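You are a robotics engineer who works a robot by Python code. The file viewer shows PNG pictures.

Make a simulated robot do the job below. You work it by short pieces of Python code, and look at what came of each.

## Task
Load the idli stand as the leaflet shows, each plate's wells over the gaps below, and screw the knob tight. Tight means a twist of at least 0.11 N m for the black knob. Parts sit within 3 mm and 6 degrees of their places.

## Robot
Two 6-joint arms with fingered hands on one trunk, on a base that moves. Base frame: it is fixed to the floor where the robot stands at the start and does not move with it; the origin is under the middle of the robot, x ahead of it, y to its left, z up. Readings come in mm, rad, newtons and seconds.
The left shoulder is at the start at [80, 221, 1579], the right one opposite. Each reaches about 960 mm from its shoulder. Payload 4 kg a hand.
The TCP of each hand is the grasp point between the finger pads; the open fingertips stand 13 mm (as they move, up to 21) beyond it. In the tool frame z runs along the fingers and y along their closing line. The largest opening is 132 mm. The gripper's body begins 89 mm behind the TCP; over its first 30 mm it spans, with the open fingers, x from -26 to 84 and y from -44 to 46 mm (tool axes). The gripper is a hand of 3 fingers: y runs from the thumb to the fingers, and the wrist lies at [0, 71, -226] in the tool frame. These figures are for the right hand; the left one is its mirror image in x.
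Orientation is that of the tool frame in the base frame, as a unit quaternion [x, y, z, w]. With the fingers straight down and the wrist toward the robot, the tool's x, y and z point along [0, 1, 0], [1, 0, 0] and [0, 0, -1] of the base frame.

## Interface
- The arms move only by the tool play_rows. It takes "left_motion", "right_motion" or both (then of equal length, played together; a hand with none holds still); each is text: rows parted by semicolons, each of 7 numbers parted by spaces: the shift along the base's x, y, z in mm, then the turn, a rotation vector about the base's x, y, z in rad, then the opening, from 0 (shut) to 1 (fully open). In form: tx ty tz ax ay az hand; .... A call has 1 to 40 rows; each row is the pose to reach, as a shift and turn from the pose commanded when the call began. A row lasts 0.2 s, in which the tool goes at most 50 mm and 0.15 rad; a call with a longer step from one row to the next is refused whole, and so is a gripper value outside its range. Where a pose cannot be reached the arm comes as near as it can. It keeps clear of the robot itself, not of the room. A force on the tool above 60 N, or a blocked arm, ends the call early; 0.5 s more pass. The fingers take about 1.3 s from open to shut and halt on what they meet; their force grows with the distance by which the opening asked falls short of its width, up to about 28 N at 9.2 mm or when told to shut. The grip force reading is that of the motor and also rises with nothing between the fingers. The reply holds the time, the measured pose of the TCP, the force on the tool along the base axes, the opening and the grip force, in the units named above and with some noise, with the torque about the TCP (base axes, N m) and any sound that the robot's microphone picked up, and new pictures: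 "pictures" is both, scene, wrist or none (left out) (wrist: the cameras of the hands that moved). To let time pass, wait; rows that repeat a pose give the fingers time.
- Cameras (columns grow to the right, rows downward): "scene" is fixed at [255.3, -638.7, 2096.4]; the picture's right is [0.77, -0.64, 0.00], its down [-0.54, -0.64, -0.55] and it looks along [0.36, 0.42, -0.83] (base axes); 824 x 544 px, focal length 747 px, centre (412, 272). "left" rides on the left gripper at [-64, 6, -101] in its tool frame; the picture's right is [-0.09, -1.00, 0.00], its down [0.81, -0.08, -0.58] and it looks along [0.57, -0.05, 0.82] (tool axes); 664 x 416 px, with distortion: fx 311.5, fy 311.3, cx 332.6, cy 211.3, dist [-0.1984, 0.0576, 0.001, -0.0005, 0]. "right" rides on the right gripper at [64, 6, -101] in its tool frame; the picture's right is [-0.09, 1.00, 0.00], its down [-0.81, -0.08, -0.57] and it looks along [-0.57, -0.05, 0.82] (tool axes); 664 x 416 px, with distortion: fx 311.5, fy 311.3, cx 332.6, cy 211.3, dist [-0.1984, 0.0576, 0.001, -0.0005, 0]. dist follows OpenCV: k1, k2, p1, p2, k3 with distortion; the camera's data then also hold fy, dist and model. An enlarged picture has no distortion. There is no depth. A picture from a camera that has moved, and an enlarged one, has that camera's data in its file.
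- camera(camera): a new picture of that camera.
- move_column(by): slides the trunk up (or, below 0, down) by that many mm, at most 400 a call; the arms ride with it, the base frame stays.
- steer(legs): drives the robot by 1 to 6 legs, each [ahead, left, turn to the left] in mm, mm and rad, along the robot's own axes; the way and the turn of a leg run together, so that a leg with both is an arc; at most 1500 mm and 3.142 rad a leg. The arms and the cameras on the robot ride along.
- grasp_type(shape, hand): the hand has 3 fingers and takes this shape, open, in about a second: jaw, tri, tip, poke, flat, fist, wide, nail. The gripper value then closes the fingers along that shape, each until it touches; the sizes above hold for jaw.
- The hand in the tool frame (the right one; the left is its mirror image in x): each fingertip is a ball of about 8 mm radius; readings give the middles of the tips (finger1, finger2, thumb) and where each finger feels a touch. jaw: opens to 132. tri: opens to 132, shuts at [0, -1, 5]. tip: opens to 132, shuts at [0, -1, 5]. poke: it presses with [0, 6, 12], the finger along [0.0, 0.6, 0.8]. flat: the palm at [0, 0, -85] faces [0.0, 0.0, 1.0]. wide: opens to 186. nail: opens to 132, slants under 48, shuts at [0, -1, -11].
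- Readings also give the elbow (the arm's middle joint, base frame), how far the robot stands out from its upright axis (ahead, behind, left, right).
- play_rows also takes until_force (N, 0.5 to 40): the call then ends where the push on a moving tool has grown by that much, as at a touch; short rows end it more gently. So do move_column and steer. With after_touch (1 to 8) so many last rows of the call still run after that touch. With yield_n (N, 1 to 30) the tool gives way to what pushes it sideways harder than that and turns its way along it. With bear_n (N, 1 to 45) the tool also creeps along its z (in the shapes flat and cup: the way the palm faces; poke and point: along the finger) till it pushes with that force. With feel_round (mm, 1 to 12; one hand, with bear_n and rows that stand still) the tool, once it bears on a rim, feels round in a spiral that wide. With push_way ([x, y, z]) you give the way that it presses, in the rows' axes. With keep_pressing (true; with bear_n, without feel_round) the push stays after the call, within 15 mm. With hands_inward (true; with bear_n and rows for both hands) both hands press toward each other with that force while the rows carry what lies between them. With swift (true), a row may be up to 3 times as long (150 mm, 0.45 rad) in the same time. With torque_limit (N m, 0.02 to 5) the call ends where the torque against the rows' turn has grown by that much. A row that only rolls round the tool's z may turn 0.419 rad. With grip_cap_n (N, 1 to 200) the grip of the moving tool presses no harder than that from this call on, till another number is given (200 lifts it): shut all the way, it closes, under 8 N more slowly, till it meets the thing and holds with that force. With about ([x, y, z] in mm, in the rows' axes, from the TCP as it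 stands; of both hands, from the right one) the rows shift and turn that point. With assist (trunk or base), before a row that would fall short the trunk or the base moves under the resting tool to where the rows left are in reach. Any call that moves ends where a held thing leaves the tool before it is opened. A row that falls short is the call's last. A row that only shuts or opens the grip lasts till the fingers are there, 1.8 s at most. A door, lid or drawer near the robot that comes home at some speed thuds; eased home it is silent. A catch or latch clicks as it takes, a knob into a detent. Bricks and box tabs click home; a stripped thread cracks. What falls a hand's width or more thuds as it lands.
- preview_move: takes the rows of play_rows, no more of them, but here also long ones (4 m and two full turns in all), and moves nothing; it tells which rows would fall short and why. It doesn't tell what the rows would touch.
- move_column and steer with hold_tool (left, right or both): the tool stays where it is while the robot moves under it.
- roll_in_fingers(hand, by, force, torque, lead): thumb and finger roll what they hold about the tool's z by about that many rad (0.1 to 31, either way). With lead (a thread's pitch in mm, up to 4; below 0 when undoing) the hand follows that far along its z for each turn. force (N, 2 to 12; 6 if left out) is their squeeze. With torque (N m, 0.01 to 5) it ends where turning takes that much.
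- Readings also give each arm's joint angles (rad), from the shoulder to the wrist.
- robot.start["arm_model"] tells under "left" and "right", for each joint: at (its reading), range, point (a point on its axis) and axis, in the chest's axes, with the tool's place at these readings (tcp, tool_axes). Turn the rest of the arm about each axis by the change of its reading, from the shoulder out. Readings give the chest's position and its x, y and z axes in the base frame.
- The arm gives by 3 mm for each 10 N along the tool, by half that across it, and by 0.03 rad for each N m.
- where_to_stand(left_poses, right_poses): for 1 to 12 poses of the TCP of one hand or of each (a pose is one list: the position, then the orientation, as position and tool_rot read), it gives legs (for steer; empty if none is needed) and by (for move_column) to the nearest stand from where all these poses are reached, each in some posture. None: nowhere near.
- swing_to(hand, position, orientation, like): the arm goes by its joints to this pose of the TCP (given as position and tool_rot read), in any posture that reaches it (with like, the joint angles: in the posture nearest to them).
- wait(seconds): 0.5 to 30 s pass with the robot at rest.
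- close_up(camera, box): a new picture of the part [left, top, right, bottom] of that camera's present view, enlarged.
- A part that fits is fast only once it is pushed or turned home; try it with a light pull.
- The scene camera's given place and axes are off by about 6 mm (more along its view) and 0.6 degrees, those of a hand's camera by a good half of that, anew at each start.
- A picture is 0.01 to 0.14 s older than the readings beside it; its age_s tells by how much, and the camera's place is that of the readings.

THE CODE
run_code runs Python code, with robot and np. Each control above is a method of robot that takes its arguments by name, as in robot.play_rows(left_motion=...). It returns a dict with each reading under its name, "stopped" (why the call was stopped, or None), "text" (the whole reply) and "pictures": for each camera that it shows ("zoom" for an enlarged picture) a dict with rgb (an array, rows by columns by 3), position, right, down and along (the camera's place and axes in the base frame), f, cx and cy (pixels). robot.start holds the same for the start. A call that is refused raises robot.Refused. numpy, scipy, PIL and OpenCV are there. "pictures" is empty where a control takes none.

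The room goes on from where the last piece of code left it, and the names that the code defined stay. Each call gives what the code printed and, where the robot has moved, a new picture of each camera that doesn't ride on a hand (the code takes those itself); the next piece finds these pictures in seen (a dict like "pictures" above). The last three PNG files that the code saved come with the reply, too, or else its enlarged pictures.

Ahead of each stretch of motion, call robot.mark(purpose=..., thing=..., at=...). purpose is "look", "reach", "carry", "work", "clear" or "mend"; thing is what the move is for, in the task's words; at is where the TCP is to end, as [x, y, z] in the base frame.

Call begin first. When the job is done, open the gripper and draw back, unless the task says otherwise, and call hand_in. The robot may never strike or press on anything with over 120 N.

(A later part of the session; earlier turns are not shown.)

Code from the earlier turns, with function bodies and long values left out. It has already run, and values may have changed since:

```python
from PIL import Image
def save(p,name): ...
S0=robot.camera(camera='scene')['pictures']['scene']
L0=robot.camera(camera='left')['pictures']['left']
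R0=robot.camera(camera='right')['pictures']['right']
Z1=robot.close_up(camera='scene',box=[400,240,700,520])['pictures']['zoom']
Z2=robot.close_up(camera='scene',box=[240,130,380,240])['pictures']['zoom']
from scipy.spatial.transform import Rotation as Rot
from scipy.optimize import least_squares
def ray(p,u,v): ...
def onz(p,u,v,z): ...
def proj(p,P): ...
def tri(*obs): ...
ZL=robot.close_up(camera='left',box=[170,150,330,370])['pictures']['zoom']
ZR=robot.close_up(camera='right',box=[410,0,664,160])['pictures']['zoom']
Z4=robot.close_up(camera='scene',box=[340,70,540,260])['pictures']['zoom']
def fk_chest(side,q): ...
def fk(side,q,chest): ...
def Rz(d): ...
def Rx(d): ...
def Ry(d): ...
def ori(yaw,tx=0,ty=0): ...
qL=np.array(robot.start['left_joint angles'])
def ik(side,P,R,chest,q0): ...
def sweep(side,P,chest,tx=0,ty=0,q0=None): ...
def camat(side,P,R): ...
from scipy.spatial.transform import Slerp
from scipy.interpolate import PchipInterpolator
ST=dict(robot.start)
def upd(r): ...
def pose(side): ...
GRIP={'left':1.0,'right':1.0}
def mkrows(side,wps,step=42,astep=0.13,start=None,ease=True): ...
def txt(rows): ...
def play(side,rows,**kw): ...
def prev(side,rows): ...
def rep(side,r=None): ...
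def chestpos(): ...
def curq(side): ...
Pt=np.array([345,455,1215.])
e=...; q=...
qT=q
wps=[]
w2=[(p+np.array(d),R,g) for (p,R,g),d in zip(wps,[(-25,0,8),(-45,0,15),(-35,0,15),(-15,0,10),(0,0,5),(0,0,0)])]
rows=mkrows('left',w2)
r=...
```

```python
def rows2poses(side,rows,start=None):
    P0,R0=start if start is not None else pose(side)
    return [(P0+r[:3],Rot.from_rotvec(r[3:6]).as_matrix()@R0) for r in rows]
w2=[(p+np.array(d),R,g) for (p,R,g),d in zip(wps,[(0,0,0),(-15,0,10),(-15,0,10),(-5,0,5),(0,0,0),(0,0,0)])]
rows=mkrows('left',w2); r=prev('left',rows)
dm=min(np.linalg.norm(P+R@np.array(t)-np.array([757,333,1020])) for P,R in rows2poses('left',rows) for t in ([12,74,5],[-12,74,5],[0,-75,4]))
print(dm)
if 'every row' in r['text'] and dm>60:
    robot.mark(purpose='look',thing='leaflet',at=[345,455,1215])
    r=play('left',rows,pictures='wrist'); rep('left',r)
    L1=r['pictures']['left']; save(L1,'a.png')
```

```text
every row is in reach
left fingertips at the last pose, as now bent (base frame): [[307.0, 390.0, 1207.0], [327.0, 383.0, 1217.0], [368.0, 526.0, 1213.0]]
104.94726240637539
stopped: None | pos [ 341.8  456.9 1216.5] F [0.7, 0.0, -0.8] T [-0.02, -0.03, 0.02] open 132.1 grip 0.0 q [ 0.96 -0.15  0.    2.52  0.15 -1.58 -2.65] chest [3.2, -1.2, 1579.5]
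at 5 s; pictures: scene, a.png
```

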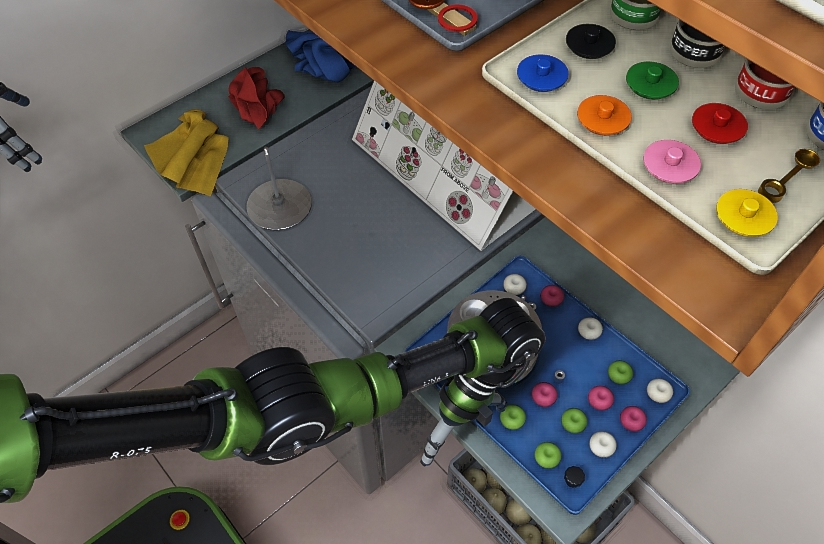

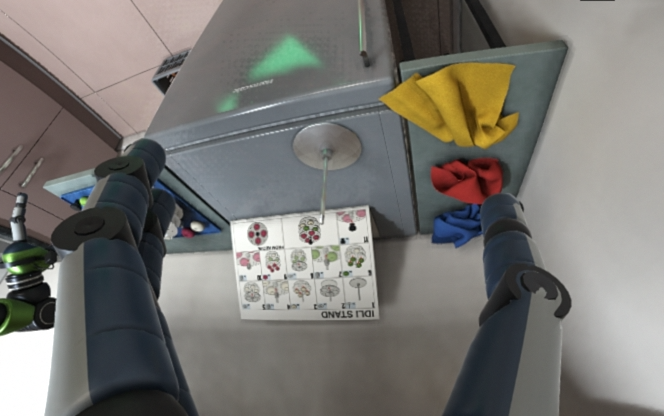

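```python
print(r['text'])
S1=robot.camera(camera='scene')['pictures']['scene']
Z5=robot.close_up(camera='scene',box=[240,130,380,240])['pictures']['zoom']; save(Z5,'a.png')
ZL1=robot.close_up(camera='left',box=[225,200,390,325])['pictures']['zoom']
Image.fromarray(ZL1['rgb'][::-1,::-1].astype('uint8')).resize((1328,832),Image.LANCZOS).save('b.png')
ZL2=robot.close_up(camera='left',box=[270,110,390,230])['pictures']['zoom']; save(ZL2,'c.png')
```

```text
time_s: 5.5
left_position: [341.8, 456.9, 1216.5]
left_tool_rot: [0.961, -0.168, 0.214, 0.04]
left_wrist_force: [0.7, 0.0, -0.8]
left_torque: [-0.02, -0.03, 0.02]
left_opening: 132.1
left_grip_force: 0.0
left_shape: jaw
left_fingertips: [[-12.2, 73.7, 5.2], [11.9, 74.2, 4.4], [-0.5, -74.7, 4.8]]
left_joint angles: [0.958, -0.15, 0.0, 2.52, 0.147, -1.578, -2.651]
left_elbow: [69.5, 206.8, 1203.8]
right_position: [606.5, -337.3, 984.9]
right_tool_rot: [0.707, 0.707, -0.001, 0.0]
right_wrist_force: [0.7, 0.5, 0.3]
right_torque: [0.01, 0.0, -0.01]
right_opening: 131.9
right_grip_force: 0.1
right_shape: jaw
right_fingertips: [[11.1, 74.1, 5.1], [-12.8, 73.7, 5.2], [-0.2, -75.0, 4.7]]
right_joint angles: [0.194, 0.752, 0.0, 0.578, -0.136, -2.016, -0.208]
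right_elbow: [361.4, -275.0, 1328.5]
left joints allow a turn about the tool's z of: [0.349, -0.698]
trunk travel left (down, up): [-832.0, 8.0]
robot x, y, heading: [1.7, -3.9, 0.001]
stands out: [739.0, 290.0, 539.0, 383.0]
chest position: [3.2, -1.2, 1579.5]
chest axes: [[1.0, 0.0, -0.0022], [0.0, 1.0, 0.0], [0.0022, 0.0, 1.0]]
at 5 s; pictures: a.png, b.png, c.png
```

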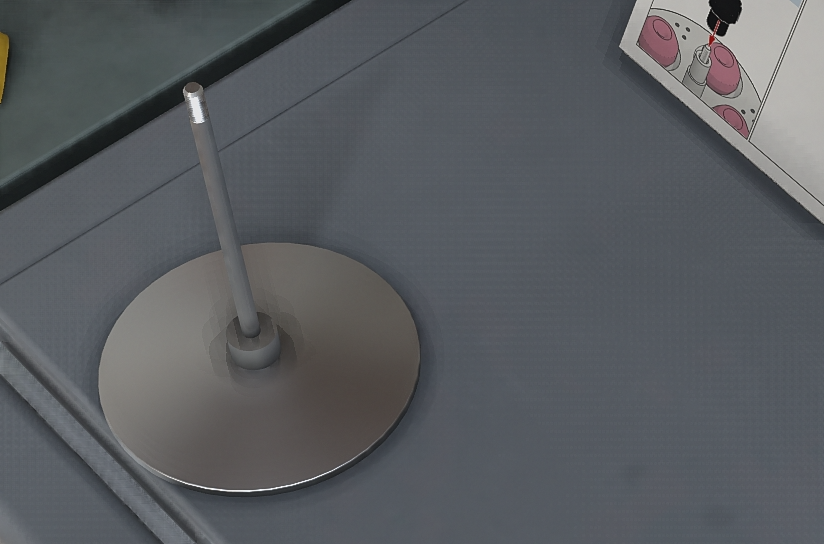

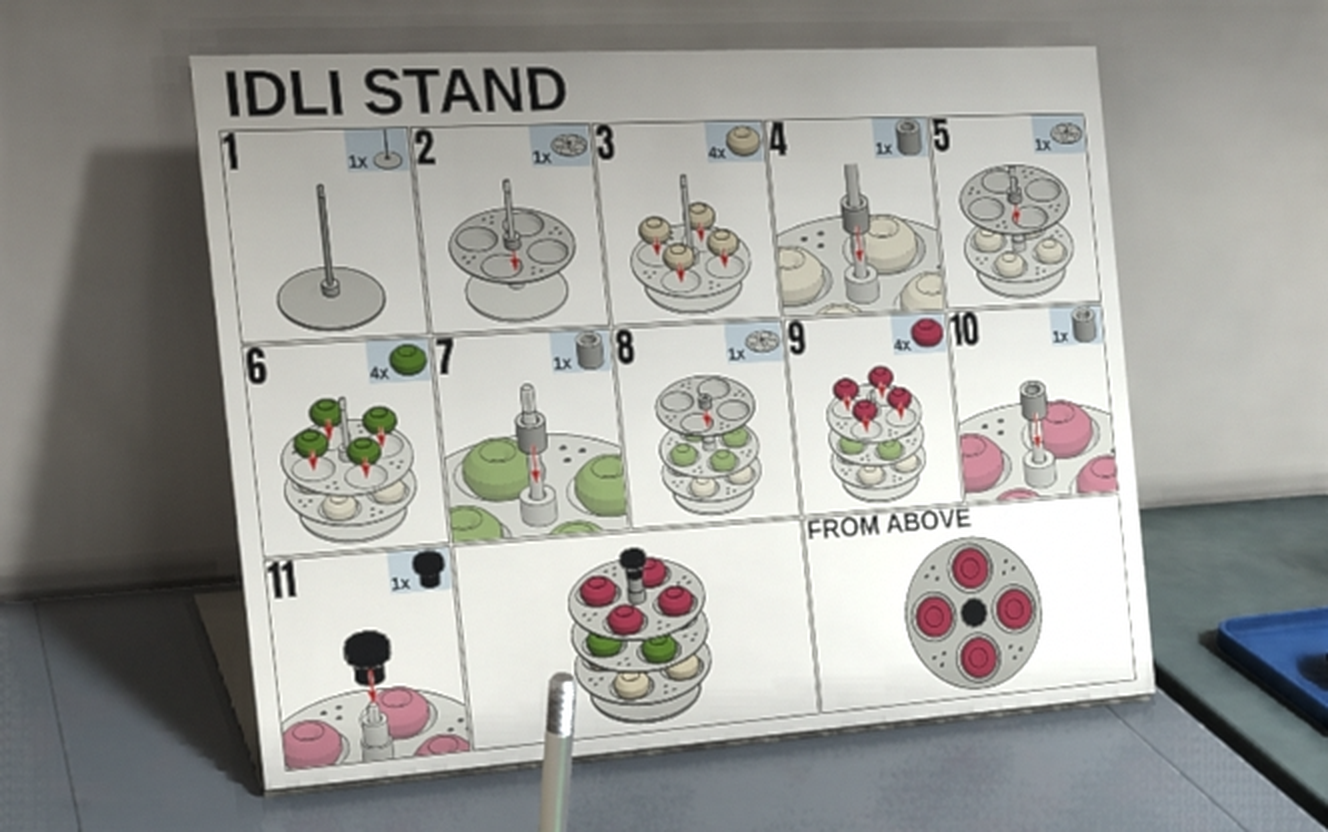

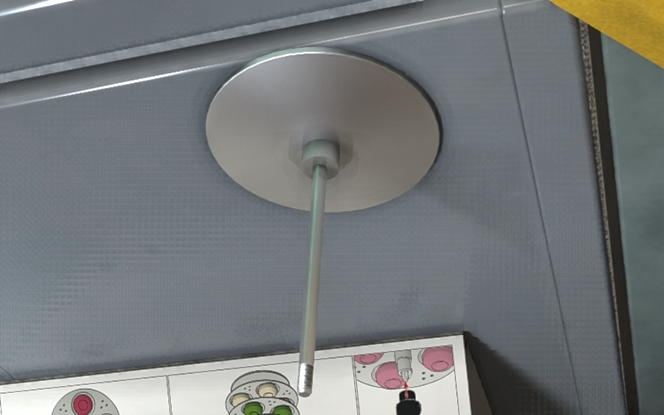

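```python
print('rod top',tri((Z5,193,88),(ZL2,305,392)))
print('hub top',tri((Z5,252,333),(ZL2,319,169)))
print('leaf BL',tri((S0,351,143),(ZL1,664-264/2,416-792/2)),'BR',tri((S0,481,250),(ZL1,664-1155/2,416-697/2)))
print('leaf BL',tri((Z5,620,47),(ZL1,664-264/2,416-792/2)))
def circ(p,pts,z):
    P=np.array([onz(p,u,v,z)[:2] for u,v in pts]); A=np.c_[2*P,np.ones(len(P))]; s=np.linalg.lstsq(A,(P**2).sum(1),rcond=None)[0]
    return s[:2].round(1),round(float(np.sqrt(s[2]+s[:2]@s[:2])),1)
for z in (833,880,900,910,920):
    print(z,'new scene',circ(Z5,[(98,378),(420,355),(275,242),(245,490),(150,470),(380,440)],z),'new left',circ(ZL2,[(205,128),(440,135),(320,52),(335,212)],z),
      'old scene',circ(Z2,[(378,448),(543,315),(270,420),(480,415),(520,240)],z),'old left',circ(ZL,[(246,110),(447,132),(335,41),(362,202)],z))
```

```text
rod top (array([ 694.038,  324.934, 1022.176]), [12.4, 12.4])
hub top (array([696.128, 323.301, 870.729]), [13.2, 13.2])
leaf BL (array([922.794, 369.192, 852.542]), [18.3, 18.3]) BR (array([939.213, -49.186, 854.038]), [10.5, 10.5])
leaf BL (array([927.299, 370.998, 853.682]), [14.4, 14.4])
833 new scene (array([690.2, 324.1]), 69.9) new left (array([729.9, 321.9]), 74.8) old scene (array([746.6, 312.1]), 72.8) old left (array([758. , 337.3]), 75.8)
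880 new scene (array([674. , 288.3]), 67.3) new left (array([679., 339.]), 67.0) old scene (array([728.3, 276.7]), 70.1) old left (array([745.9, 300.5]), 64.9)
900 new scene (array([667.1, 273.1]), 66.2) new left (array([657.3, 346.2]), 63.7) old scene (array([720.5, 261.7]), 68.9) old left (array([740.7, 284.8]), 60.2)
910 new scene (array([663.7, 265.4]), 65.7) new left (array([646.4, 349.9]), 62.0) old scene (array([716.6, 254.1]), 68.4) old left (array([738.1, 277. ]), 57.9)
920 new scene (array([660.2, 257.8]), 65.1) new left (array([635.6, 353.5]), 60.3) old scene (array([712.8, 246.6]), 67.8) old left (array([735.5, 269.1]), 55.5)
at 5 s; pictures: none, as the robot has not moved
```

```python
def lean(yaw,t): return ori(yaw,0,-t)   # right hand: body leans to the camera side (tool +x)
R=lean(90,28); print(R.round(2))
def best(P,cands,chest):
    b=1e9
    for yaw,t in cands:
        q,e=ik('right',np.array(P,float),lean(yaw,t),chest,[0.0,0.5,0,1.0,-0.5,-1.2,-1.6])
        b=min(b,e)
    return b
for cx,cy in ((200,0),(200,60),(240,0),(240,60),(170,30)):
  for cz in (1330,1400,1470):
    c=[cx,cy,cz]; out=[]
    for n,P,cands in [('far',[967,-490,845],[(90,20)]),('p1',[966,-224,845],[(90,20)]),('near',[728,-355,845],[(90,20)]),('plate',[800,-220,890],[(90,28)]),('knob',[725,-502,860],[(100,0)]),
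        ('hi',[720,328,1050],[(135,28)]),('lo',[720,328,880],[(135,28)]),('scr',[720,328,1030],[(160,0)]),
        ('wA',[755,363,880],[(135,0)]),('wA-',[755,363,880],[(135,-20)]),('wB',[685,293,880],[(135,20)]),('wC',[685,363,880],[(60,0),(60,-15)]),('wD',[755,293,880],[(210,0),(210,-15)]),('wD2',[755,293,880],[(60,15)])]:
        out.append(f"{n}:{best(P,cands,c):.0f}")
    print(c,' '.join(out))
```

```text
[[-0.88  0.    0.47]
 [ 0.    1.   -0.  ]
 [-0.47  0.   -0.88]]
[200, 0, 1330] far:0 p1:0 near:0 plate:0 knob:0 hi:0 lo:0 scr:0 wA:51 wA-:100 wB:0 wC:61 wD:0 wD2:49
[200, 0, 1400] far:10 p1:0 near:0 plate:0 knob:0 hi:0 lo:0 scr:0 wA:68 wA-:115 wB:0 wC:76 wD:0 wD2:65
[200, 0, 1470] far:40 p1:18 near:0 plate:0 knob:0 hi:0 lo:6 scr:0 wA:90 wA-:134 wB:0 wC:96 wD:10 wD2:85
[200, 60, 1330] far:1 p1:0 near:0 plate:0 knob:0 hi:0 lo:0 scr:0 wA:20 wA-:70 wB:0 wC:31 wD:0 wD2:20
[200, 60, 1400] far:25 p1:0 near:0 plate:0 knob:0 hi:0 lo:0 scr:0 wA:37 wA-:85 wB:0 wC:46 wD:0 wD2:37
[200, 60, 1470] far:56 p1:16 near:0 plate:0 knob:0 hi:0 lo:0 scr:0 wA:58 wA-:105 wB:0 wC:66 wD:0 wD2:57
[240, 0, 1330] far:0 p1:0 near:0 plate:0 knob:0 hi:0 lo:0 scr:0 wA:37 wA-:86 wB:0 wC:47 wD:0 wD2:35
[240, 0, 1400] far:0 p1:0 near:0 plate:0 knob:0 hi:0 lo:0 scr:0 wA:54 wA-:101 wB:0 wC:63 wD:0 wD2:50
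[240, 0, 1470] far:13 p1:0 near:0 plate:0 knob:0 hi:0 lo:0 scr:0 wA:75 wA-:120 wB:0 wC:82 wD:0 wD2:71
[240, 60, 1330] far:0 p1:0 near:0 plate:0 knob:0 hi:0 lo:0 scr:0 wA:5 wA-:55 wB:0 wC:16 wD:0 wD2:5
[240, 60, 1400] far:0 p1:0 near:0 plate:0 knob:0 hi:0 lo:0 scr:0 wA:22 wA-:70 wB:0 wC:32 wD:0 wD2:21
[240, 60, 1470] far:29 p1:0 near:0 plate:0 knob:0 hi:0 lo:0 scr:0 wA:44 wA-:90 wB:0 wC:52 wD:0 wD2:42
[170, 30, 1330] far:13 p1:0 near:0 plate:0 knob:0 hi:0 lo:0 scr:0 wA:47 wA-:96 wB:0 wC:57 wD:0 wD2:47
[170, 30, 1400] far:38 p1:8 near:0 plate:0 knob:0 hi:0 lo:0 scr:0 wA:64 wA-:111 wB:0 wC:72 wD:0 wD2:63
[170, 30, 1470] far:69 p1:37 near:0 plate:0 knob:0 hi:0 lo:0 scr:0 wA:86 wA-:131 wB:0 wC:92 wD:9 wD2:83
at 5 s; pictures: none, as the robot has not moved
```

```python
def jpath(side,Pt,Rt,qseed,n=6,g=1,bump=0.1):
    q0=curq(side); qT,e=ik(side,np.array(Pt,float),Rt,chestpos(),qseed)
    w=[]
    for a in np.linspace(0,1,n+1)[1:]:
        qq=q0+(qT-q0)*a; qq[5]+=bump*np.sin(np.pi*a)
        p,R,pts=fk(side,qq,chestpos()); w.append((p,R,g))
    return w,qT,e
w,qT,e=jpath('right',[500,-300,1215],lean(90,25),[0,0.2,0,2.0,-0.5,-1.4,-1.6])
print(qT,e)
for p,R,g in w: print(p.round(),R[:,2])
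rows=mkrows('right',w); print(len(rows)); r=prev('right',rows)
```

```text
[ 0.023  0.048  0.     2.31  -0.716 -1.829 -1.817] 2.8256542232039108e-11
[ 645. -329. 1001.] [ 0.207  0.041 -0.977]
[ 661. -318. 1033.] [ 0.344  0.084 -0.935]
[ 653. -306. 1074.] [ 0.416  0.11  -0.903]
[ 621. -299. 1120.] [ 0.44   0.105 -0.892]
[ 568. -297. 1167.] [ 0.437  0.066 -0.897]
[ 500. -300. 1215.] [ 0.423  0.    -0.906]
15
every row is in reach
right fingertips at the last pose, as now bent (base frame): [[490.0, -226.0, 1208.0], [512.0, -226.0, 1218.0], [501.0, -375.0, 1214.0]]
at 5 s; pictures: scene
```

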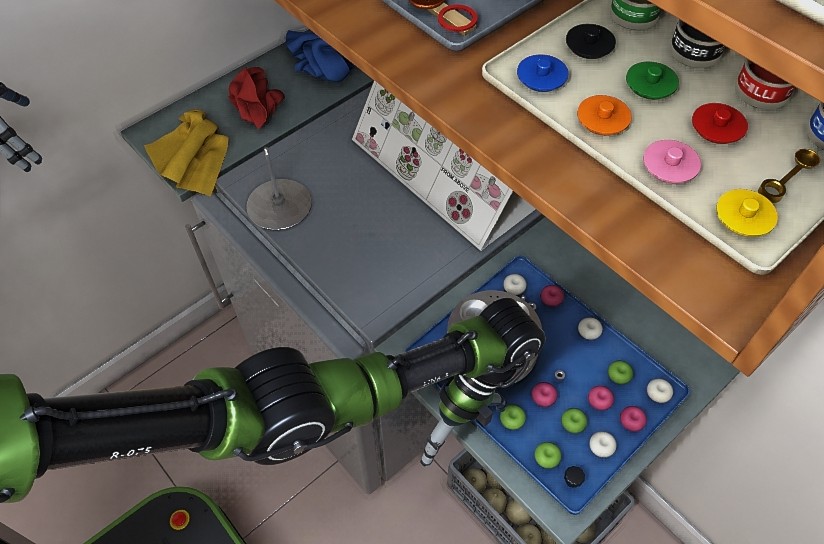

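```python
robot.mark(purpose='reach',thing='plate',at=[500,-300,1215])
r=play('right',rows,pictures='wrist'); rep('right',r)
R1=r['pictures']['right']; save(R1,'a.png')
Z6=robot.close_up(camera='scene',box=[400,240,700,520])['pictures']['zoom']; save(Z6,'b.png')
Z7=robot.close_up(camera='scene',box=[420,275,590,400])['pictures']['zoom']; save(Z7,'c.png')
```

```text
stopped: None | pos [ 498.8 -301.  1218.9] F [-0.5, 0.1, -0.1] T [0.01, 0.0, 0.03] open 131.9 grip 0.0 q [ 0.03  0.05  0.    2.32 -0.71 -1.83 -1.82] chest [3.6, 0.7, 1579.6]
at 10 s; pictures: scene, a.png, b.png, c.png
```

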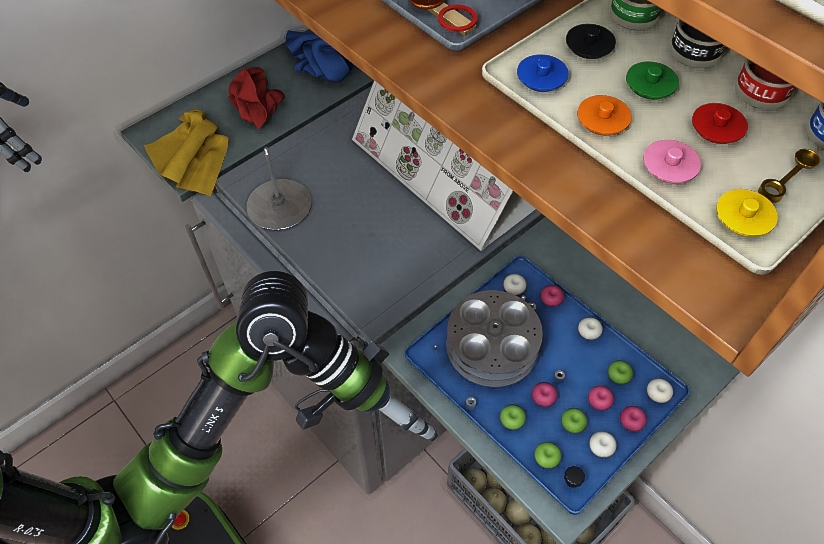

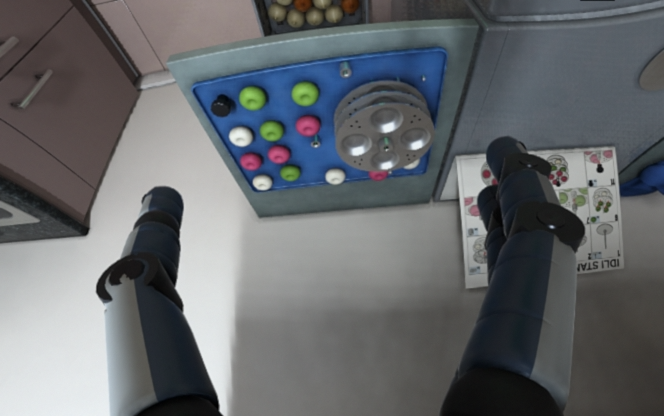

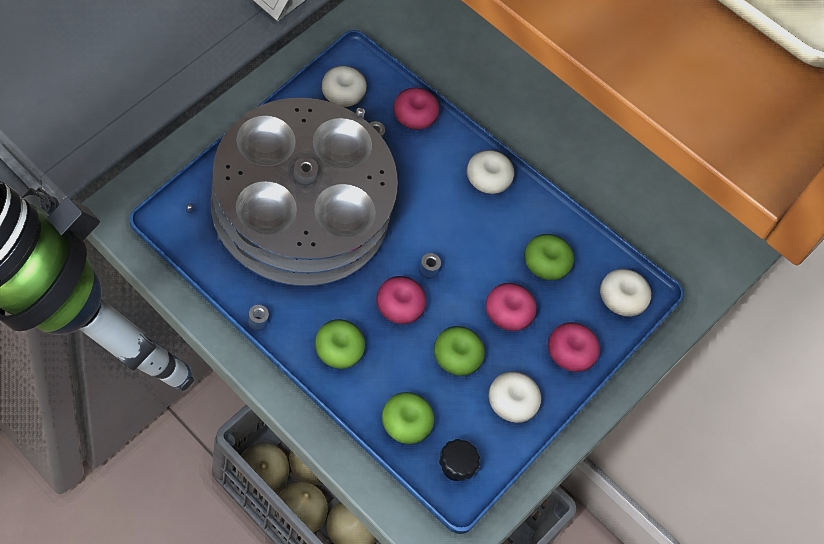

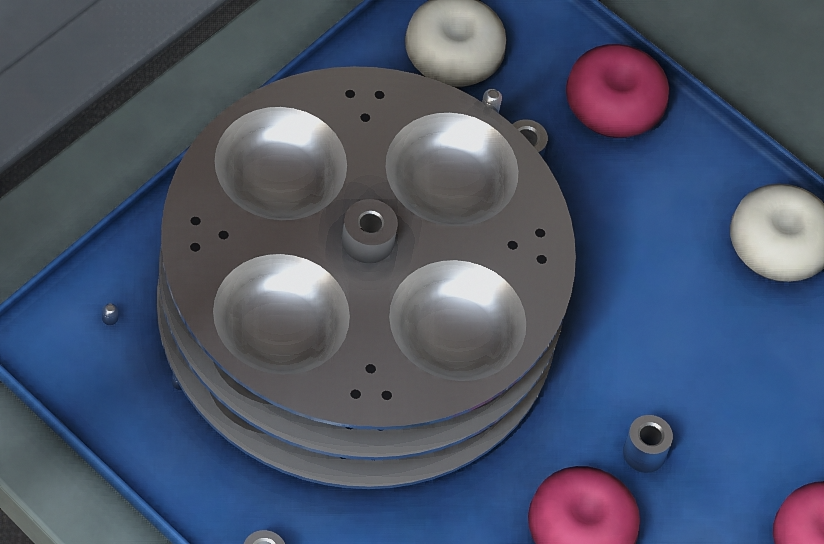

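```python
Za=robot.close_up(camera='scene',box=[495,270,575,323])['pictures']['zoom']; save(Za,'a.png')
Zb=robot.close_up(camera='scene',box=[420,335,520,415])['pictures']['zoom']; save(Zb,'b.png')
ZR1=robot.close_up(camera='right',box=[300,45,460,190])['pictures']['zoom']
Image.fromarray(ZR1['rgb'][::-1,::-1].astype('uint8')).resize((1328,832),Image.LANCZOS).save('c.png')
```

```text
at 10 s; pictures: a.png, b.png, c.png
```

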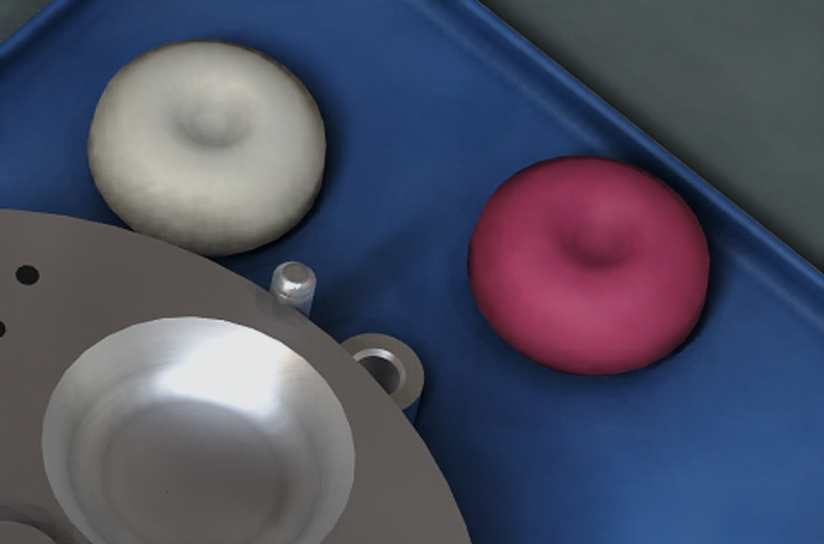

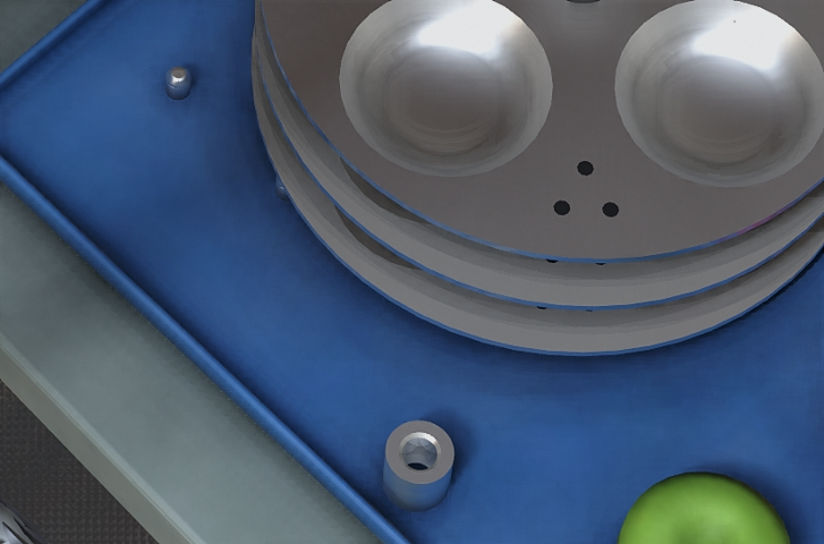

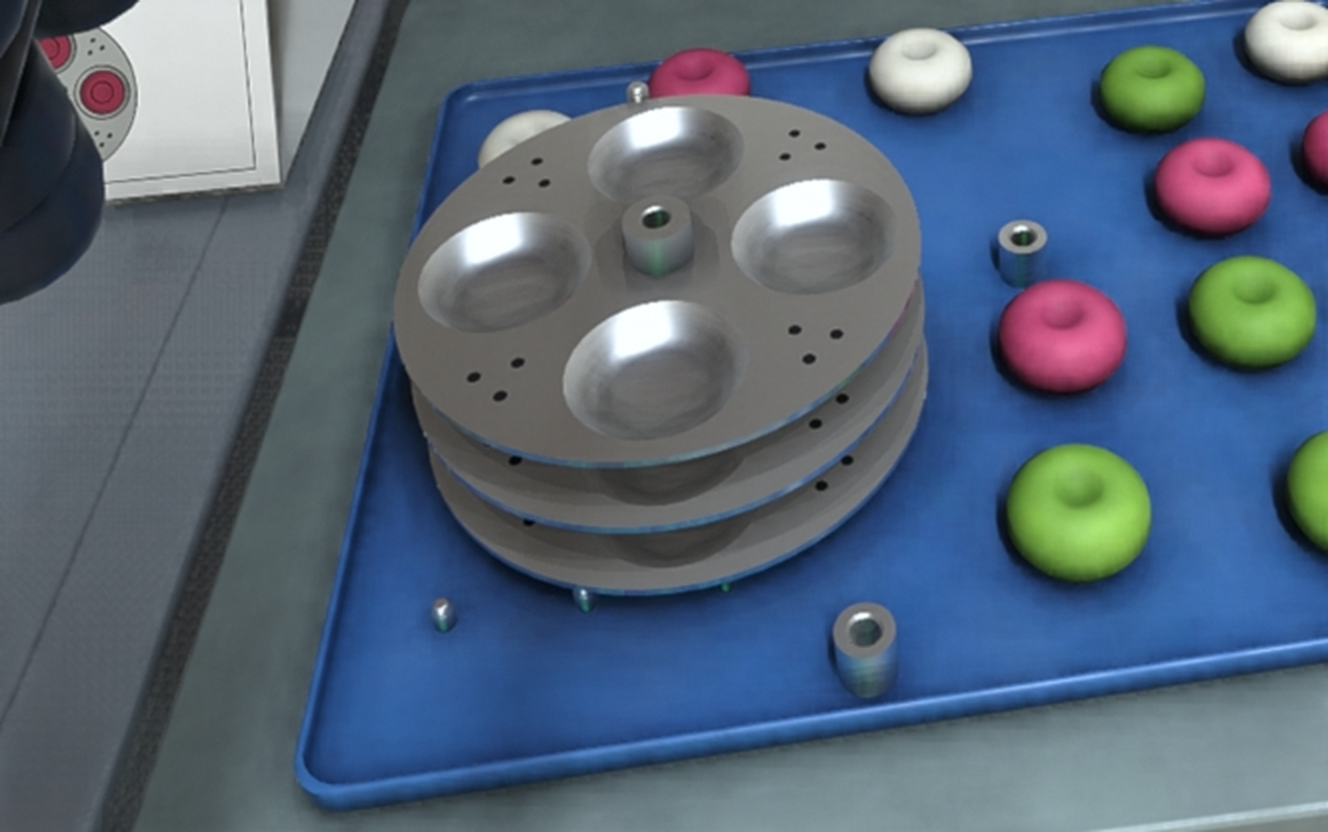

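```python
for p in (S0,S1,Z1,Z2,Z4,Z5,Z6,Z7,Za,Zb): p['cam']='scene'
for p in (L0,L1,ZL,ZL1,ZL2): p['cam']='left'
for p in (R0,R1,ZR,ZR1): p['cam']='right'
CORR={c:np.zeros(6) for c in('scene','left','right')}
def cor(p,C=None):
    c=(C or CORR)[p['cam']]; B=np.array([p['right'],p['down'],p['along']],float).T
    U,_,Vt=np.linalg.svd(B); B=U@Vt
    B2=B@Rot.from_rotvec(c[3:]).as_matrix()
    q={k:v for k,v in p.items() if k!='rgb'}; q['position']=np.array(p['position'])+B@c[:3]; q['right'],q['down'],q['along']=B2.T
    return q
OBS=[]  # (name,pic,u,v,sigma)
def ob(n,p,u,v,s=1.0): OBS.append((n,p,u,v,s))
def fl(x,y): return 663.5-x/2,415.5-y/2
holes=[((365,118),(544,183)),((350,93),(509,180)),((379,95),(537,161)),((223,235),(517,363)),((195,220),(474,377)),((195,247),(500,396)),((371,369),(795,330)),((356,394),(809,359)),((387,395),(836,334)),((513,245),(785,157)),((540,233),(795,133)),((542,259),(820,146))]
for i,(a,b) in enumerate(holes): ob(f'h{i}',Z7,*a,1.5); ob(f'h{i}',ZR1,*fl(*b),1.5)
ob('hubtop',Z7,371,221,1.5); ob('hubtop',ZR1,*fl(655,216),1.5)
ob('spA',Zb,420,451,2); ob('spA',ZR1,*fl(864,625),1.5); ob('spA',ZR,103,73,2)
ob('spB',Z7,651,433,1.5); ob('spB',ZR1,*fl(1022,236),1.5); ob('spB',ZR,566,270,2)
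ob('pinS',Zb,178,75,2); ob('pinS',ZR1,*fl(443,606),1.5)
ob('pinT',Za,293,275,3); ob('pinT',ZR1,*fl(638,88),1.5)
ob('h8',ZR,512,29,2)
ob('rodtop',Z5,193,88,2); ob('rodtop',ZL2,305,392,2)
ob('rodbase',Z5,252,333,3); ob('rodbase',ZL2,319,169,3)
ob('oldbase',Z2,378,290,3); ob('oldbase',ZL,339,150,3)
ob('leafBL',Z5,620,47,3); ob('leafBL',ZL1,*fl(264,792),2); ob('leafBL',R1,615,147,1.5)
ob('leafBR',Z4,529,516,3); ob('leafBR',ZL1,*fl(1155,697),2); ob('leafBR',ZR1,*fl(281,187),2)
ob('leafTL',ZL1,*fl(191,57),2); ob('leafTL',R1,624,268,1.5)
ob('leafTR',ZL1,*fl(1096,46),2); ob('leafTR',R1,467,289,1.5)
ob('cntL',S1,119,131,1.5); ob('cntL',L1,566,41,1.5); ob('cntL',L0,365,386,1.5)
ob('cntR',S1,575,543,3); ob('cntR',R1,168,64,2); ob('cntR',R0,374,290,2)
ob('cntRB',R1,258,217,1.5); ob('cntRB',R0,700,257,1000)
def BA(verbose=True):
    names=sorted({o[0] for o in OBS}); names=[n for n in names if sum(o[0]==n and o[4]<100 for o in OBS)>1]
    X0=[tri(*[(cor(o[1]),o[2],o[3]) for o in OBS if o[0]==n])[0] for n in names]
    cams=['scene','left','right']; sig={'scene':[6,6,9,.0105,.0105,.0105],'left':[3.5]*3+[.006]*3,'right':[3.5]*3+[.006]*3}
    use=[o for o in OBS if o[0] in names]
    def f(x):
        C={c:x[6*i:6*i+6] for i,c in enumerate(cams)}; P=x[18:].reshape(-1,3); res=[]; cache={}
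        for n,p,u,v,s in use:
            if id(p) not in cache: cache[id(p)]=cor(p,C)
            res+=list((proj(cache[id(p)],P[names.index(n)])-[u,v])/s)
        for c in cams: res+=list(C[c]/sig[c])
        return np.array(res)
    s=least_squares(f,np.r_[np.concatenate([CORR[c] for c in cams]),np.ravel(X0)],loss='soft_l1',f_scale=2,x_scale='jac')
    for i,c in enumerate(cams): CORR[c]=s.x[6*i:6*i+6].copy()
    PT={n:s.x[18:].reshape(-1,3)[i] for i,n in enumerate(names)}
    if verbose:
        for c in cams: print(c,CORR[c][:3],np.degrees(CORR[c][3:]))
        rr=s.fun[:2*len(use)].reshape(-1,2)
        print('rms',np.sqrt((rr**2).mean()),[(o[0],o[1]['cam'],x.round(1).tolist()) for o,x in zip(use,rr) if np.abs(x).max()>2])
    return PT
PT=BA()
for n,v in PT.items(): print(n,v.round(1))
```

```text
scene [-0.802 -1.605 -0.892] [ 0.522 -0.108  0.678]
left [ 0.795 -2.317  0.874] [ 0.576 -0.02   0.205]
right [ 1.698 -0.826 -3.629] [-0.086  0.174 -0.075]
rms 0.4095392748426463 [('cntR', 'scene', [-2.8, 0.9])]
cntL [537.8 757.5 842.6]
cntR [ 639.8 -557.4  846.9]
h0 [ 837.6 -176.6  921.5]
h1 [ 841.7 -163.4  921.2]
h10 [ 853.2 -264.7  921.8]
h11 [ 845.3 -273.6  921.1]
h2 [ 850.  -172.4  921.8]
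h3 [ 753.3 -179.1  921.3]
h4 [ 749.3 -166.4  921.5]
h5 [ 740.7 -175.8  921.3]
h6 [ 756.4 -264.   921.2]
h7 [ 744.  -268.1  921.1]
h8 [ 752.7 -276.9  922.1]
h9 [ 841.1 -261.   920.9]
hubtop [ 797.2 -220.   936.8]
leafBL [931.6 378.9 852.5]
leafBR [938.5 -41.2 850.3]
leafTL [1079.6  379.4 1114.7]
leafTR [1084.4  -37.6 1113.9]
oldbase [757.8 327.8 858. ]
pinS [ 717.7 -150.5  859.6]
pinT [ 884.6 -205.4  925.2]
rodbase [696.6 331.9 873.7]
rodtop [ 697.   332.5 1023.4]
spA [ 687.8 -278.8  870.8]
spB [ 845.3 -345.5  870. ]
at 10 s; pictures: none, as the robot has not moved
```

```python
c7=cor(Z7); cb=cor(Zb); ca=cor(Za); c6=cor(Z6); cR1=cor(ZR1)
print('plate',circ(c7,[(161,235),(576,250),(372,66),(370,426),(215,357),(522,365)],921.3))
print('hub',circ(c7,[(344,223),(397,223),(371,199),(371,246)],936.8),'hole',circ(c7,[(360,221),(383,221),(371,211),(371,232)],936.8))
for w in ([(215,162),(347,165),(282,107),(282,219)],[(386,167),(518,170),(452,113),(452,225)],[(214,313),(349,315),(282,254),(282,372)],[(390,320),(526,321),(458,260),(458,380)]): print('well',circ(c7,w,921.3))
print('spacer',circ(cb,[(386,452),(454,452),(420,420),(420,484)],870.7),circ(cb,[(400,451),(440,451),(420,432),(420,470)],870.7))
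# heights from near edge
def height(p,uv,ctr,rad):
    best=min(np.arange(830,940,.2),key=lambda z:abs(np.linalg.norm(onz(p,*uv,z)[:2]-ctr)-rad)+(1e3 if np.linalg.norm(onz(p,*uv,z)[:2]-p['position'][:2])>np.linalg.norm(ctr-p['position'][:2]) else 0)); return round(best,1)
ctr=PT['hubtop'][:2]
print('rims',[height(cR1,fl(*uv),ctr,82.5) for uv in [(630,464),(645,527),(650,591)]])
print('spacer bottom',height(cR1,fl(868,698),PT['spA'][:2],9.5))
c5=cor(Z5)
print('stand base',circ(c5,[(98,378),(420,355),(275,242),(245,490),(150,470),(380,440)],854),'hub',circ(c5,[(226,333),(279,333),(252,311),(252,354)],872))
print('rod w',np.linalg.norm(onz(c5,192,125,1000)-onz(c5,211,121,1000)))
# idlis
for n,(a,b) in dict(g2=((340,343),(1078,512)),p4=((402,299),(1062,336)),g3=((460,350),(1252,311)),p2=((511,306),(1212,186)),g1=((549,256),(1152,89)),w2=((491,171),(920,71))).items():
    X,e=tri((c6,*a),(cR1,*fl(*b))); print(n,X.round(1),e)
print('idli dia',np.linalg.norm(onz(ca,468,265,862)-onz(ca,710,265,862)),np.linalg.norm(onz(cR1,*fl(1006,512),862)-onz(cR1,*fl(1151,512),862)))
print('dimple',tri((ca,597,240),(cR1,*fl(700,68))))
```

```text
plate (array([ 797.4, -219.2]), 85.3)
hub (array([ 796.6, -220.4]), 11.0) hole (array([ 797.2, -220.4]), 4.9)
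well (array([ 795.6, -169.3]), 27.6)
well (array([ 848. , -218.5]), 27.6)
well (array([ 746.7, -221.5]), 27.4)
well (array([ 799. , -270.9]), 27.7)
spacer (array([ 687.4, -279.1]), 8.9) (array([ 687.6, -278.9]), 5.3)
rims [np.float64(916.4), np.float64(889.2), np.float64(860.0)]
spacer bottom 851.6
stand base (array([695.6, 330.7]), 69.8) hub (array([697.2, 333. ]), 11.8)
rod w 7.721057778826941
g2 [ 725.1 -346.8  864.5] [0.7, 0.7]
p4 [ 799.3 -353.2  864.2] [0.5, 0.5]
g3 [ 802.3 -422.2  864.6] [0.5, 0.5]
p2 [ 869.4 -423.6  865.3] [0.5, 0.5]
g1 [ 935.1 -413.   864.9] [0.6, 0.6]
w2 [ 964.  -315.3  863.4] [0.4, 0.4]
idli dia 45.941772349037855 45.48602858489028
dimple (array([ 957.832, -220.48 ,  879.434]), [0.3, 0.3])
at 10 s; pictures: none, as the robot has not moved
```

```python
idl=dict(w1=(344,86),p1=(417,108),w2=(491,171),g1=(549,256),w3=(625,292),p2=(511,306),p3=(574,346),p4=(402,299),g2=(340,343),g3=(460,350),w4=(515,396),g4=(408,417))
ITEM={n:onz(c6,u,v,864.8) for n,(u,v) in idl.items()}
ITEM['spA']=PT['spA'].copy(); ITEM['spB']=PT['spB'].copy(); ITEM['spC']=onz(ca,381,372,870.6); ITEM['knob']=onz(c6,460,458,880)
for n,v in ITEM.items(): print(n,v.round(1))
print('pin',PT['pinT'])
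def hand_pts(w):
    y=w/2+8; out=[]
    for x,s in ((12,1),(-12,1),(0,-1)):
        yy=y-(2 if s>0 and w<70 else 0)
        pts=[np.array([x,s*yy,5.]),np.array([x,s*(max(yy,25)+16),-38.]),np.array([x,s*38,-85.])]
        for a in np.linspace(0,1,6): out.append((pts[0]+(pts[1]-pts[0])*a,8+3*a))
        for a in np.linspace(0,1,5)[1:]: out.append((pts[1]+(pts[2]-pts[1])*a,12))
    for y in (-18,0,18):
        for z in (-115,-140): out.append((np.array([0,y,z]),29))
    out+=[(np.array([64,6,-101.]),22),(np.array([45,6,-125.]),14)]
    return np.array([o[0] for o in out]),np.array([o[1] for o in out])
def clear(P,R,w,obs):
    pts,rad=hand_pts(w); W=P+pts@R.T; m=1e9
    for (x,y,r,z0,z1) in obs:
        dr=np.maximum(np.hypot(W[:,0]-x,W[:,1]-y)-r,0); dz=np.maximum(np.maximum(W[:,2]-z1,z0-W[:,2]),0)
        m=min(m,(np.hypot(dr,dz)-rad).min())
    return m
def tray_obs(skip,ptop=908):
    o=[(v[0],v[1],23,850,876) for n,v in ITEM.items() if n[0] in 'wgp' and n not in skip]
    o+=[(v[0],v[1],9,850,871) for n,v in ITEM.items() if n[:2]=='sp' and n not in skip]
    if 'knob' not in skip: o.append((*ITEM['knob'][:2],17,850,882))
    o.append((*PT['pinT'][:2],4,850,927))
    if ptop: o+=[(797,-220,85,850,ptop-15),(797,-220,11,850,ptop)]
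    return o
SEED=[0.0,0.5,0,1.0,-0.5,-1.2,-1.8]
def reach(P,R,chest,side='right',seed=SEED):
    q,e=ik(side,np.array(P,float),R,chest,seed); return e,q
order=['w1','w2','w3','w4','g1','g2','g3','g4','p1','p2','p3','p4']
for i,n in enumerate(order):
    obs=tray_obs(order[:i+1],908 if i<4 else 880 if i<8 else 0)
    print(n,' '.join(f"{y}:{clear(ITEM[n]+[0,0,9],lean(y,0),60,obs):.0f}" for y in range(60,200,10)))
for n in ('spA','spB','spC'):
    obs=tray_obs([n]+order[:4] if n!='spC' else [n]+order,880 if n!='spC' else 0)
    print(n,' '.join(f"{y}:{clear(ITEM[n]+[0,0,0],lean(y,0),32,obs):.0f}" for y in range(0,360,15)))
```

```text
w1 [ 925.5 -151.6  864.8]
p1 [ 962.  -218.1  864.8]
w2 [ 963.4 -315.3  864.8]
g1 [ 935.5 -412.4  864.8]
w3 [ 960.2 -482.5  864.8]
p2 [ 870.  -423.1  864.8]
p3 [ 883.3 -486.4  864.8]
p4 [ 799.4 -352.9  864.8]
g2 [ 725.5 -346.3  864.8]
g3 [ 802.6 -421.8  864.8]
w4 [ 807.2 -483.1  864.8]
g4 [ 721.5 -434.6  864.8]
spA [ 687.8 -278.8  870.8]
spB [ 845.3 -345.5  870. ]
spC [ 911.1 -211.   870.6]
knob [ 722.9 -491.2  880. ]
pin [ 884.646 -205.381  925.214]
w1 60:1 70:5 80:4 90:7 100:8 110:4 120:3 130:5 140:9 150:14 160:15 170:9 180:6 190:4
w2 60:25 70:23 80:23 90:25 100:23 110:23 120:25 130:29 140:34 150:41 160:46 170:46 180:49 190:47
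w3 60:14 70:8 80:4 90:2 100:3 110:5 120:2 130:2 140:4 150:8 160:5 170:5 180:7 190:6
w4 60:-6 70:-7 80:-7 90:-7 100:-7 110:-7 120:-7 130:-5 140:1 150:7 160:7 170:4 180:4 190:6
g1 60:16 70:19 80:23 90:29 100:34 110:27 120:21 130:14 140:7 150:1 160:-4 170:-6 180:-5 190:-2
g2 60:16 70:15 80:14 90:14 100:16 110:20 120:22 130:20 140:15 150:9 160:4 170:2 180:2 190:5
g3 60:0 70:-3 80:-3 90:-0 100:-2 110:-3 120:-2 130:2 140:8 150:6 160:-0 170:-4 180:-5 190:-3
g4 60:4 70:-3 80:-7 90:-9 100:-9 110:-4 120:2 130:10 140:17 150:24 160:30 170:37 180:33 190:27
p1 60:34 70:30 80:27 90:27 100:25 110:18 120:12 130:5 140:0 150:-3 160:-3 170:1 180:-1 190:-4
p2 60:12 70:5 80:-1 90:-6 100:-7 110:-7 120:-3 130:3 140:10 150:17 160:24 170:29 180:34 190:34
p3 60:92 70:87 80:83 90:82 100:79 110:78 120:79 130:78 140:78 150:80 160:84 170:84 180:85 190:84
p4 60:8 70:15 80:21 90:27 100:33 110:37 120:31 130:25 140:19 150:12 160:6 170:-1 180:-6 190:-8
spA 0:6 15:6 30:8 45:6 60:6 75:7 90:11 105:16 120:15 135:17 150:20 165:14 180:10 195:7 210:6 225:7 240:11 255:15 270:15 285:15 300:17 315:15 330:10 345:7
spB 0:-9 15:-9 30:-9 45:-2 60:5 75:12 90:14 105:7 120:1 135:-6 150:-9 165:-9 180:-9 195:-9 210:-9 225:-9 240:-7 255:-0 270:6 285:12 300:13 315:6 330:-1 345:-7
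spC 0:-7 15:0 30:6 45:12 60:18 75:16 90:10 105:4 120:-3 135:-8 150:-9 165:-2 180:-6 195:-9 210:-6 225:1 240:7 255:13 270:19 285:15 300:9 315:3 330:-4 345:-9
at 10 s; pictures: none, as the robot has not moved
```

```python
import time
SC=np.array([726,322.])
def reachH(P,R,c):
    cx,cy,cz,h=c; Q=Rz(-h); Pl=Q@(np.array(P,float)-[cx,cy,0]); return reach(Pl,Q@R,[0,0,cz])
def well(al,z,sc=None): 
    sc=SC if sc is None else sc
    return np.array([sc[0]+51*np.cos(np.radians(al)),sc[1]+51*np.sin(np.radians(al)),z])
T=[('w1',ITEM['w1']+[0,0,4],lean(150,0)),('w2',ITEM['w2'],lean(150,0)),('w3',ITEM['w3'],lean(150,0)),('w4',ITEM['w4'],lean(150,0)),('g1',ITEM['g1'],lean(120,0)),('g2',ITEM['g2'],lean(120,0)),('g2hi',ITEM['g2']+[0,0,100],lean(130,0)),('g4',ITEM['g4'],lean(145,0)),('p1',ITEM['p1'],lean(115,0)),
 ('spA',ITEM['spA'],lean(130,22)),('spB',ITEM['spB'],lean(85,0)),('spC',ITEM['spC'],lean(68,0)),('pl',[797,-220,935],lean(75,22)),('plhi',[760,-100,1060],lean(110,22)),('pl2',[797,-220,905],lean(110,5)),('plmid',[740,50,1060],lean(150,0)),('knob',ITEM['knob'],lean(140,0)),
 ('hi',[*SC,1060],lean(165,22)),('hi0',[*SC,1060],lean(160,0)),('lo',[*SC,897],lean(165,22)),('a0',well(0,895),lean(125,0)),('a0h',well(0,1060),lean(125,0)),('a90',well(90,895),lean(210,0)),('a90b',well(90,895),lean(150,0)),('a180',well(180,895),lean(110,0)),('a270',well(270,895),lean(180,0)),('a45',well(45,940),lean(160,0)),('a135',well(135,940),lean(200,0))]
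t0=time.time()
for c in [(245,80,1350,0),(245,80,1300,0),(245,50,1320,0),(245,110,1320,0),(230,40,1350,10),(215,40,1350,15),(260,70,1360,0)]:
    out=[]
    for n,P,R in T:
        e,q=reachH(P,R,c)
        if e>0.5: out.append(f"{n}:{e:.0f}({'len' if q[3]<.21 else 'j6' if abs(q[5])>2 else 'j7' if abs(q[6])>2.99 else '?'})")
    print(c,' '.join(out))
print(time.time()-t0)
```

```text
(245, 80, 1350, 0) w3:11(j7) w4:39(j7) g4:27(j7) plmid:7(j6) knob:27(j7) a0h:14(j6) a180:27(j6)
(245, 80, 1300, 0) w3:14(j7) w4:42(j7) g4:30(j7) plhi:19(j6) plmid:27(j6) knob:30(j7) a0h:29(j6) a180:46(j6)
(245, 50, 1320, 0) w3:7(j7) w4:33(j7) g4:20(j7) plhi:14(j6) plmid:20(j6) knob:21(j7) a0h:8(j6) a180:23(j6)
(245, 110, 1320, 0) w3:17(j7) w4:48(j7) g4:38(j7) plhi:7(j6) plmid:19(j6) knob:36(j7) a0h:34(j6) a180:52(j6)
(230, 40, 1350, 10) w3:10(j7) w4:38(j7) g4:25(j7) plhi:6(j6) plmid:14(j6) knob:26(j7) a0h:17(j6) a180:25(j6)
(215, 40, 1350, 15) w3:13(j7) w4:41(j7) g4:29(j7) plhi:5(j6) plmid:15(j6) knob:30(j7) a0h:23(j6) a180:33(j6)
(260, 70, 1360, 0) w3:11(j7) w4:39(j7) g4:27(j7) plmid:8(j6) knob:28(j7) a0h:16(j6) a180:24(j6)
15.570521354675293
at 10 s; pictures: none, as the robot has not moved
```

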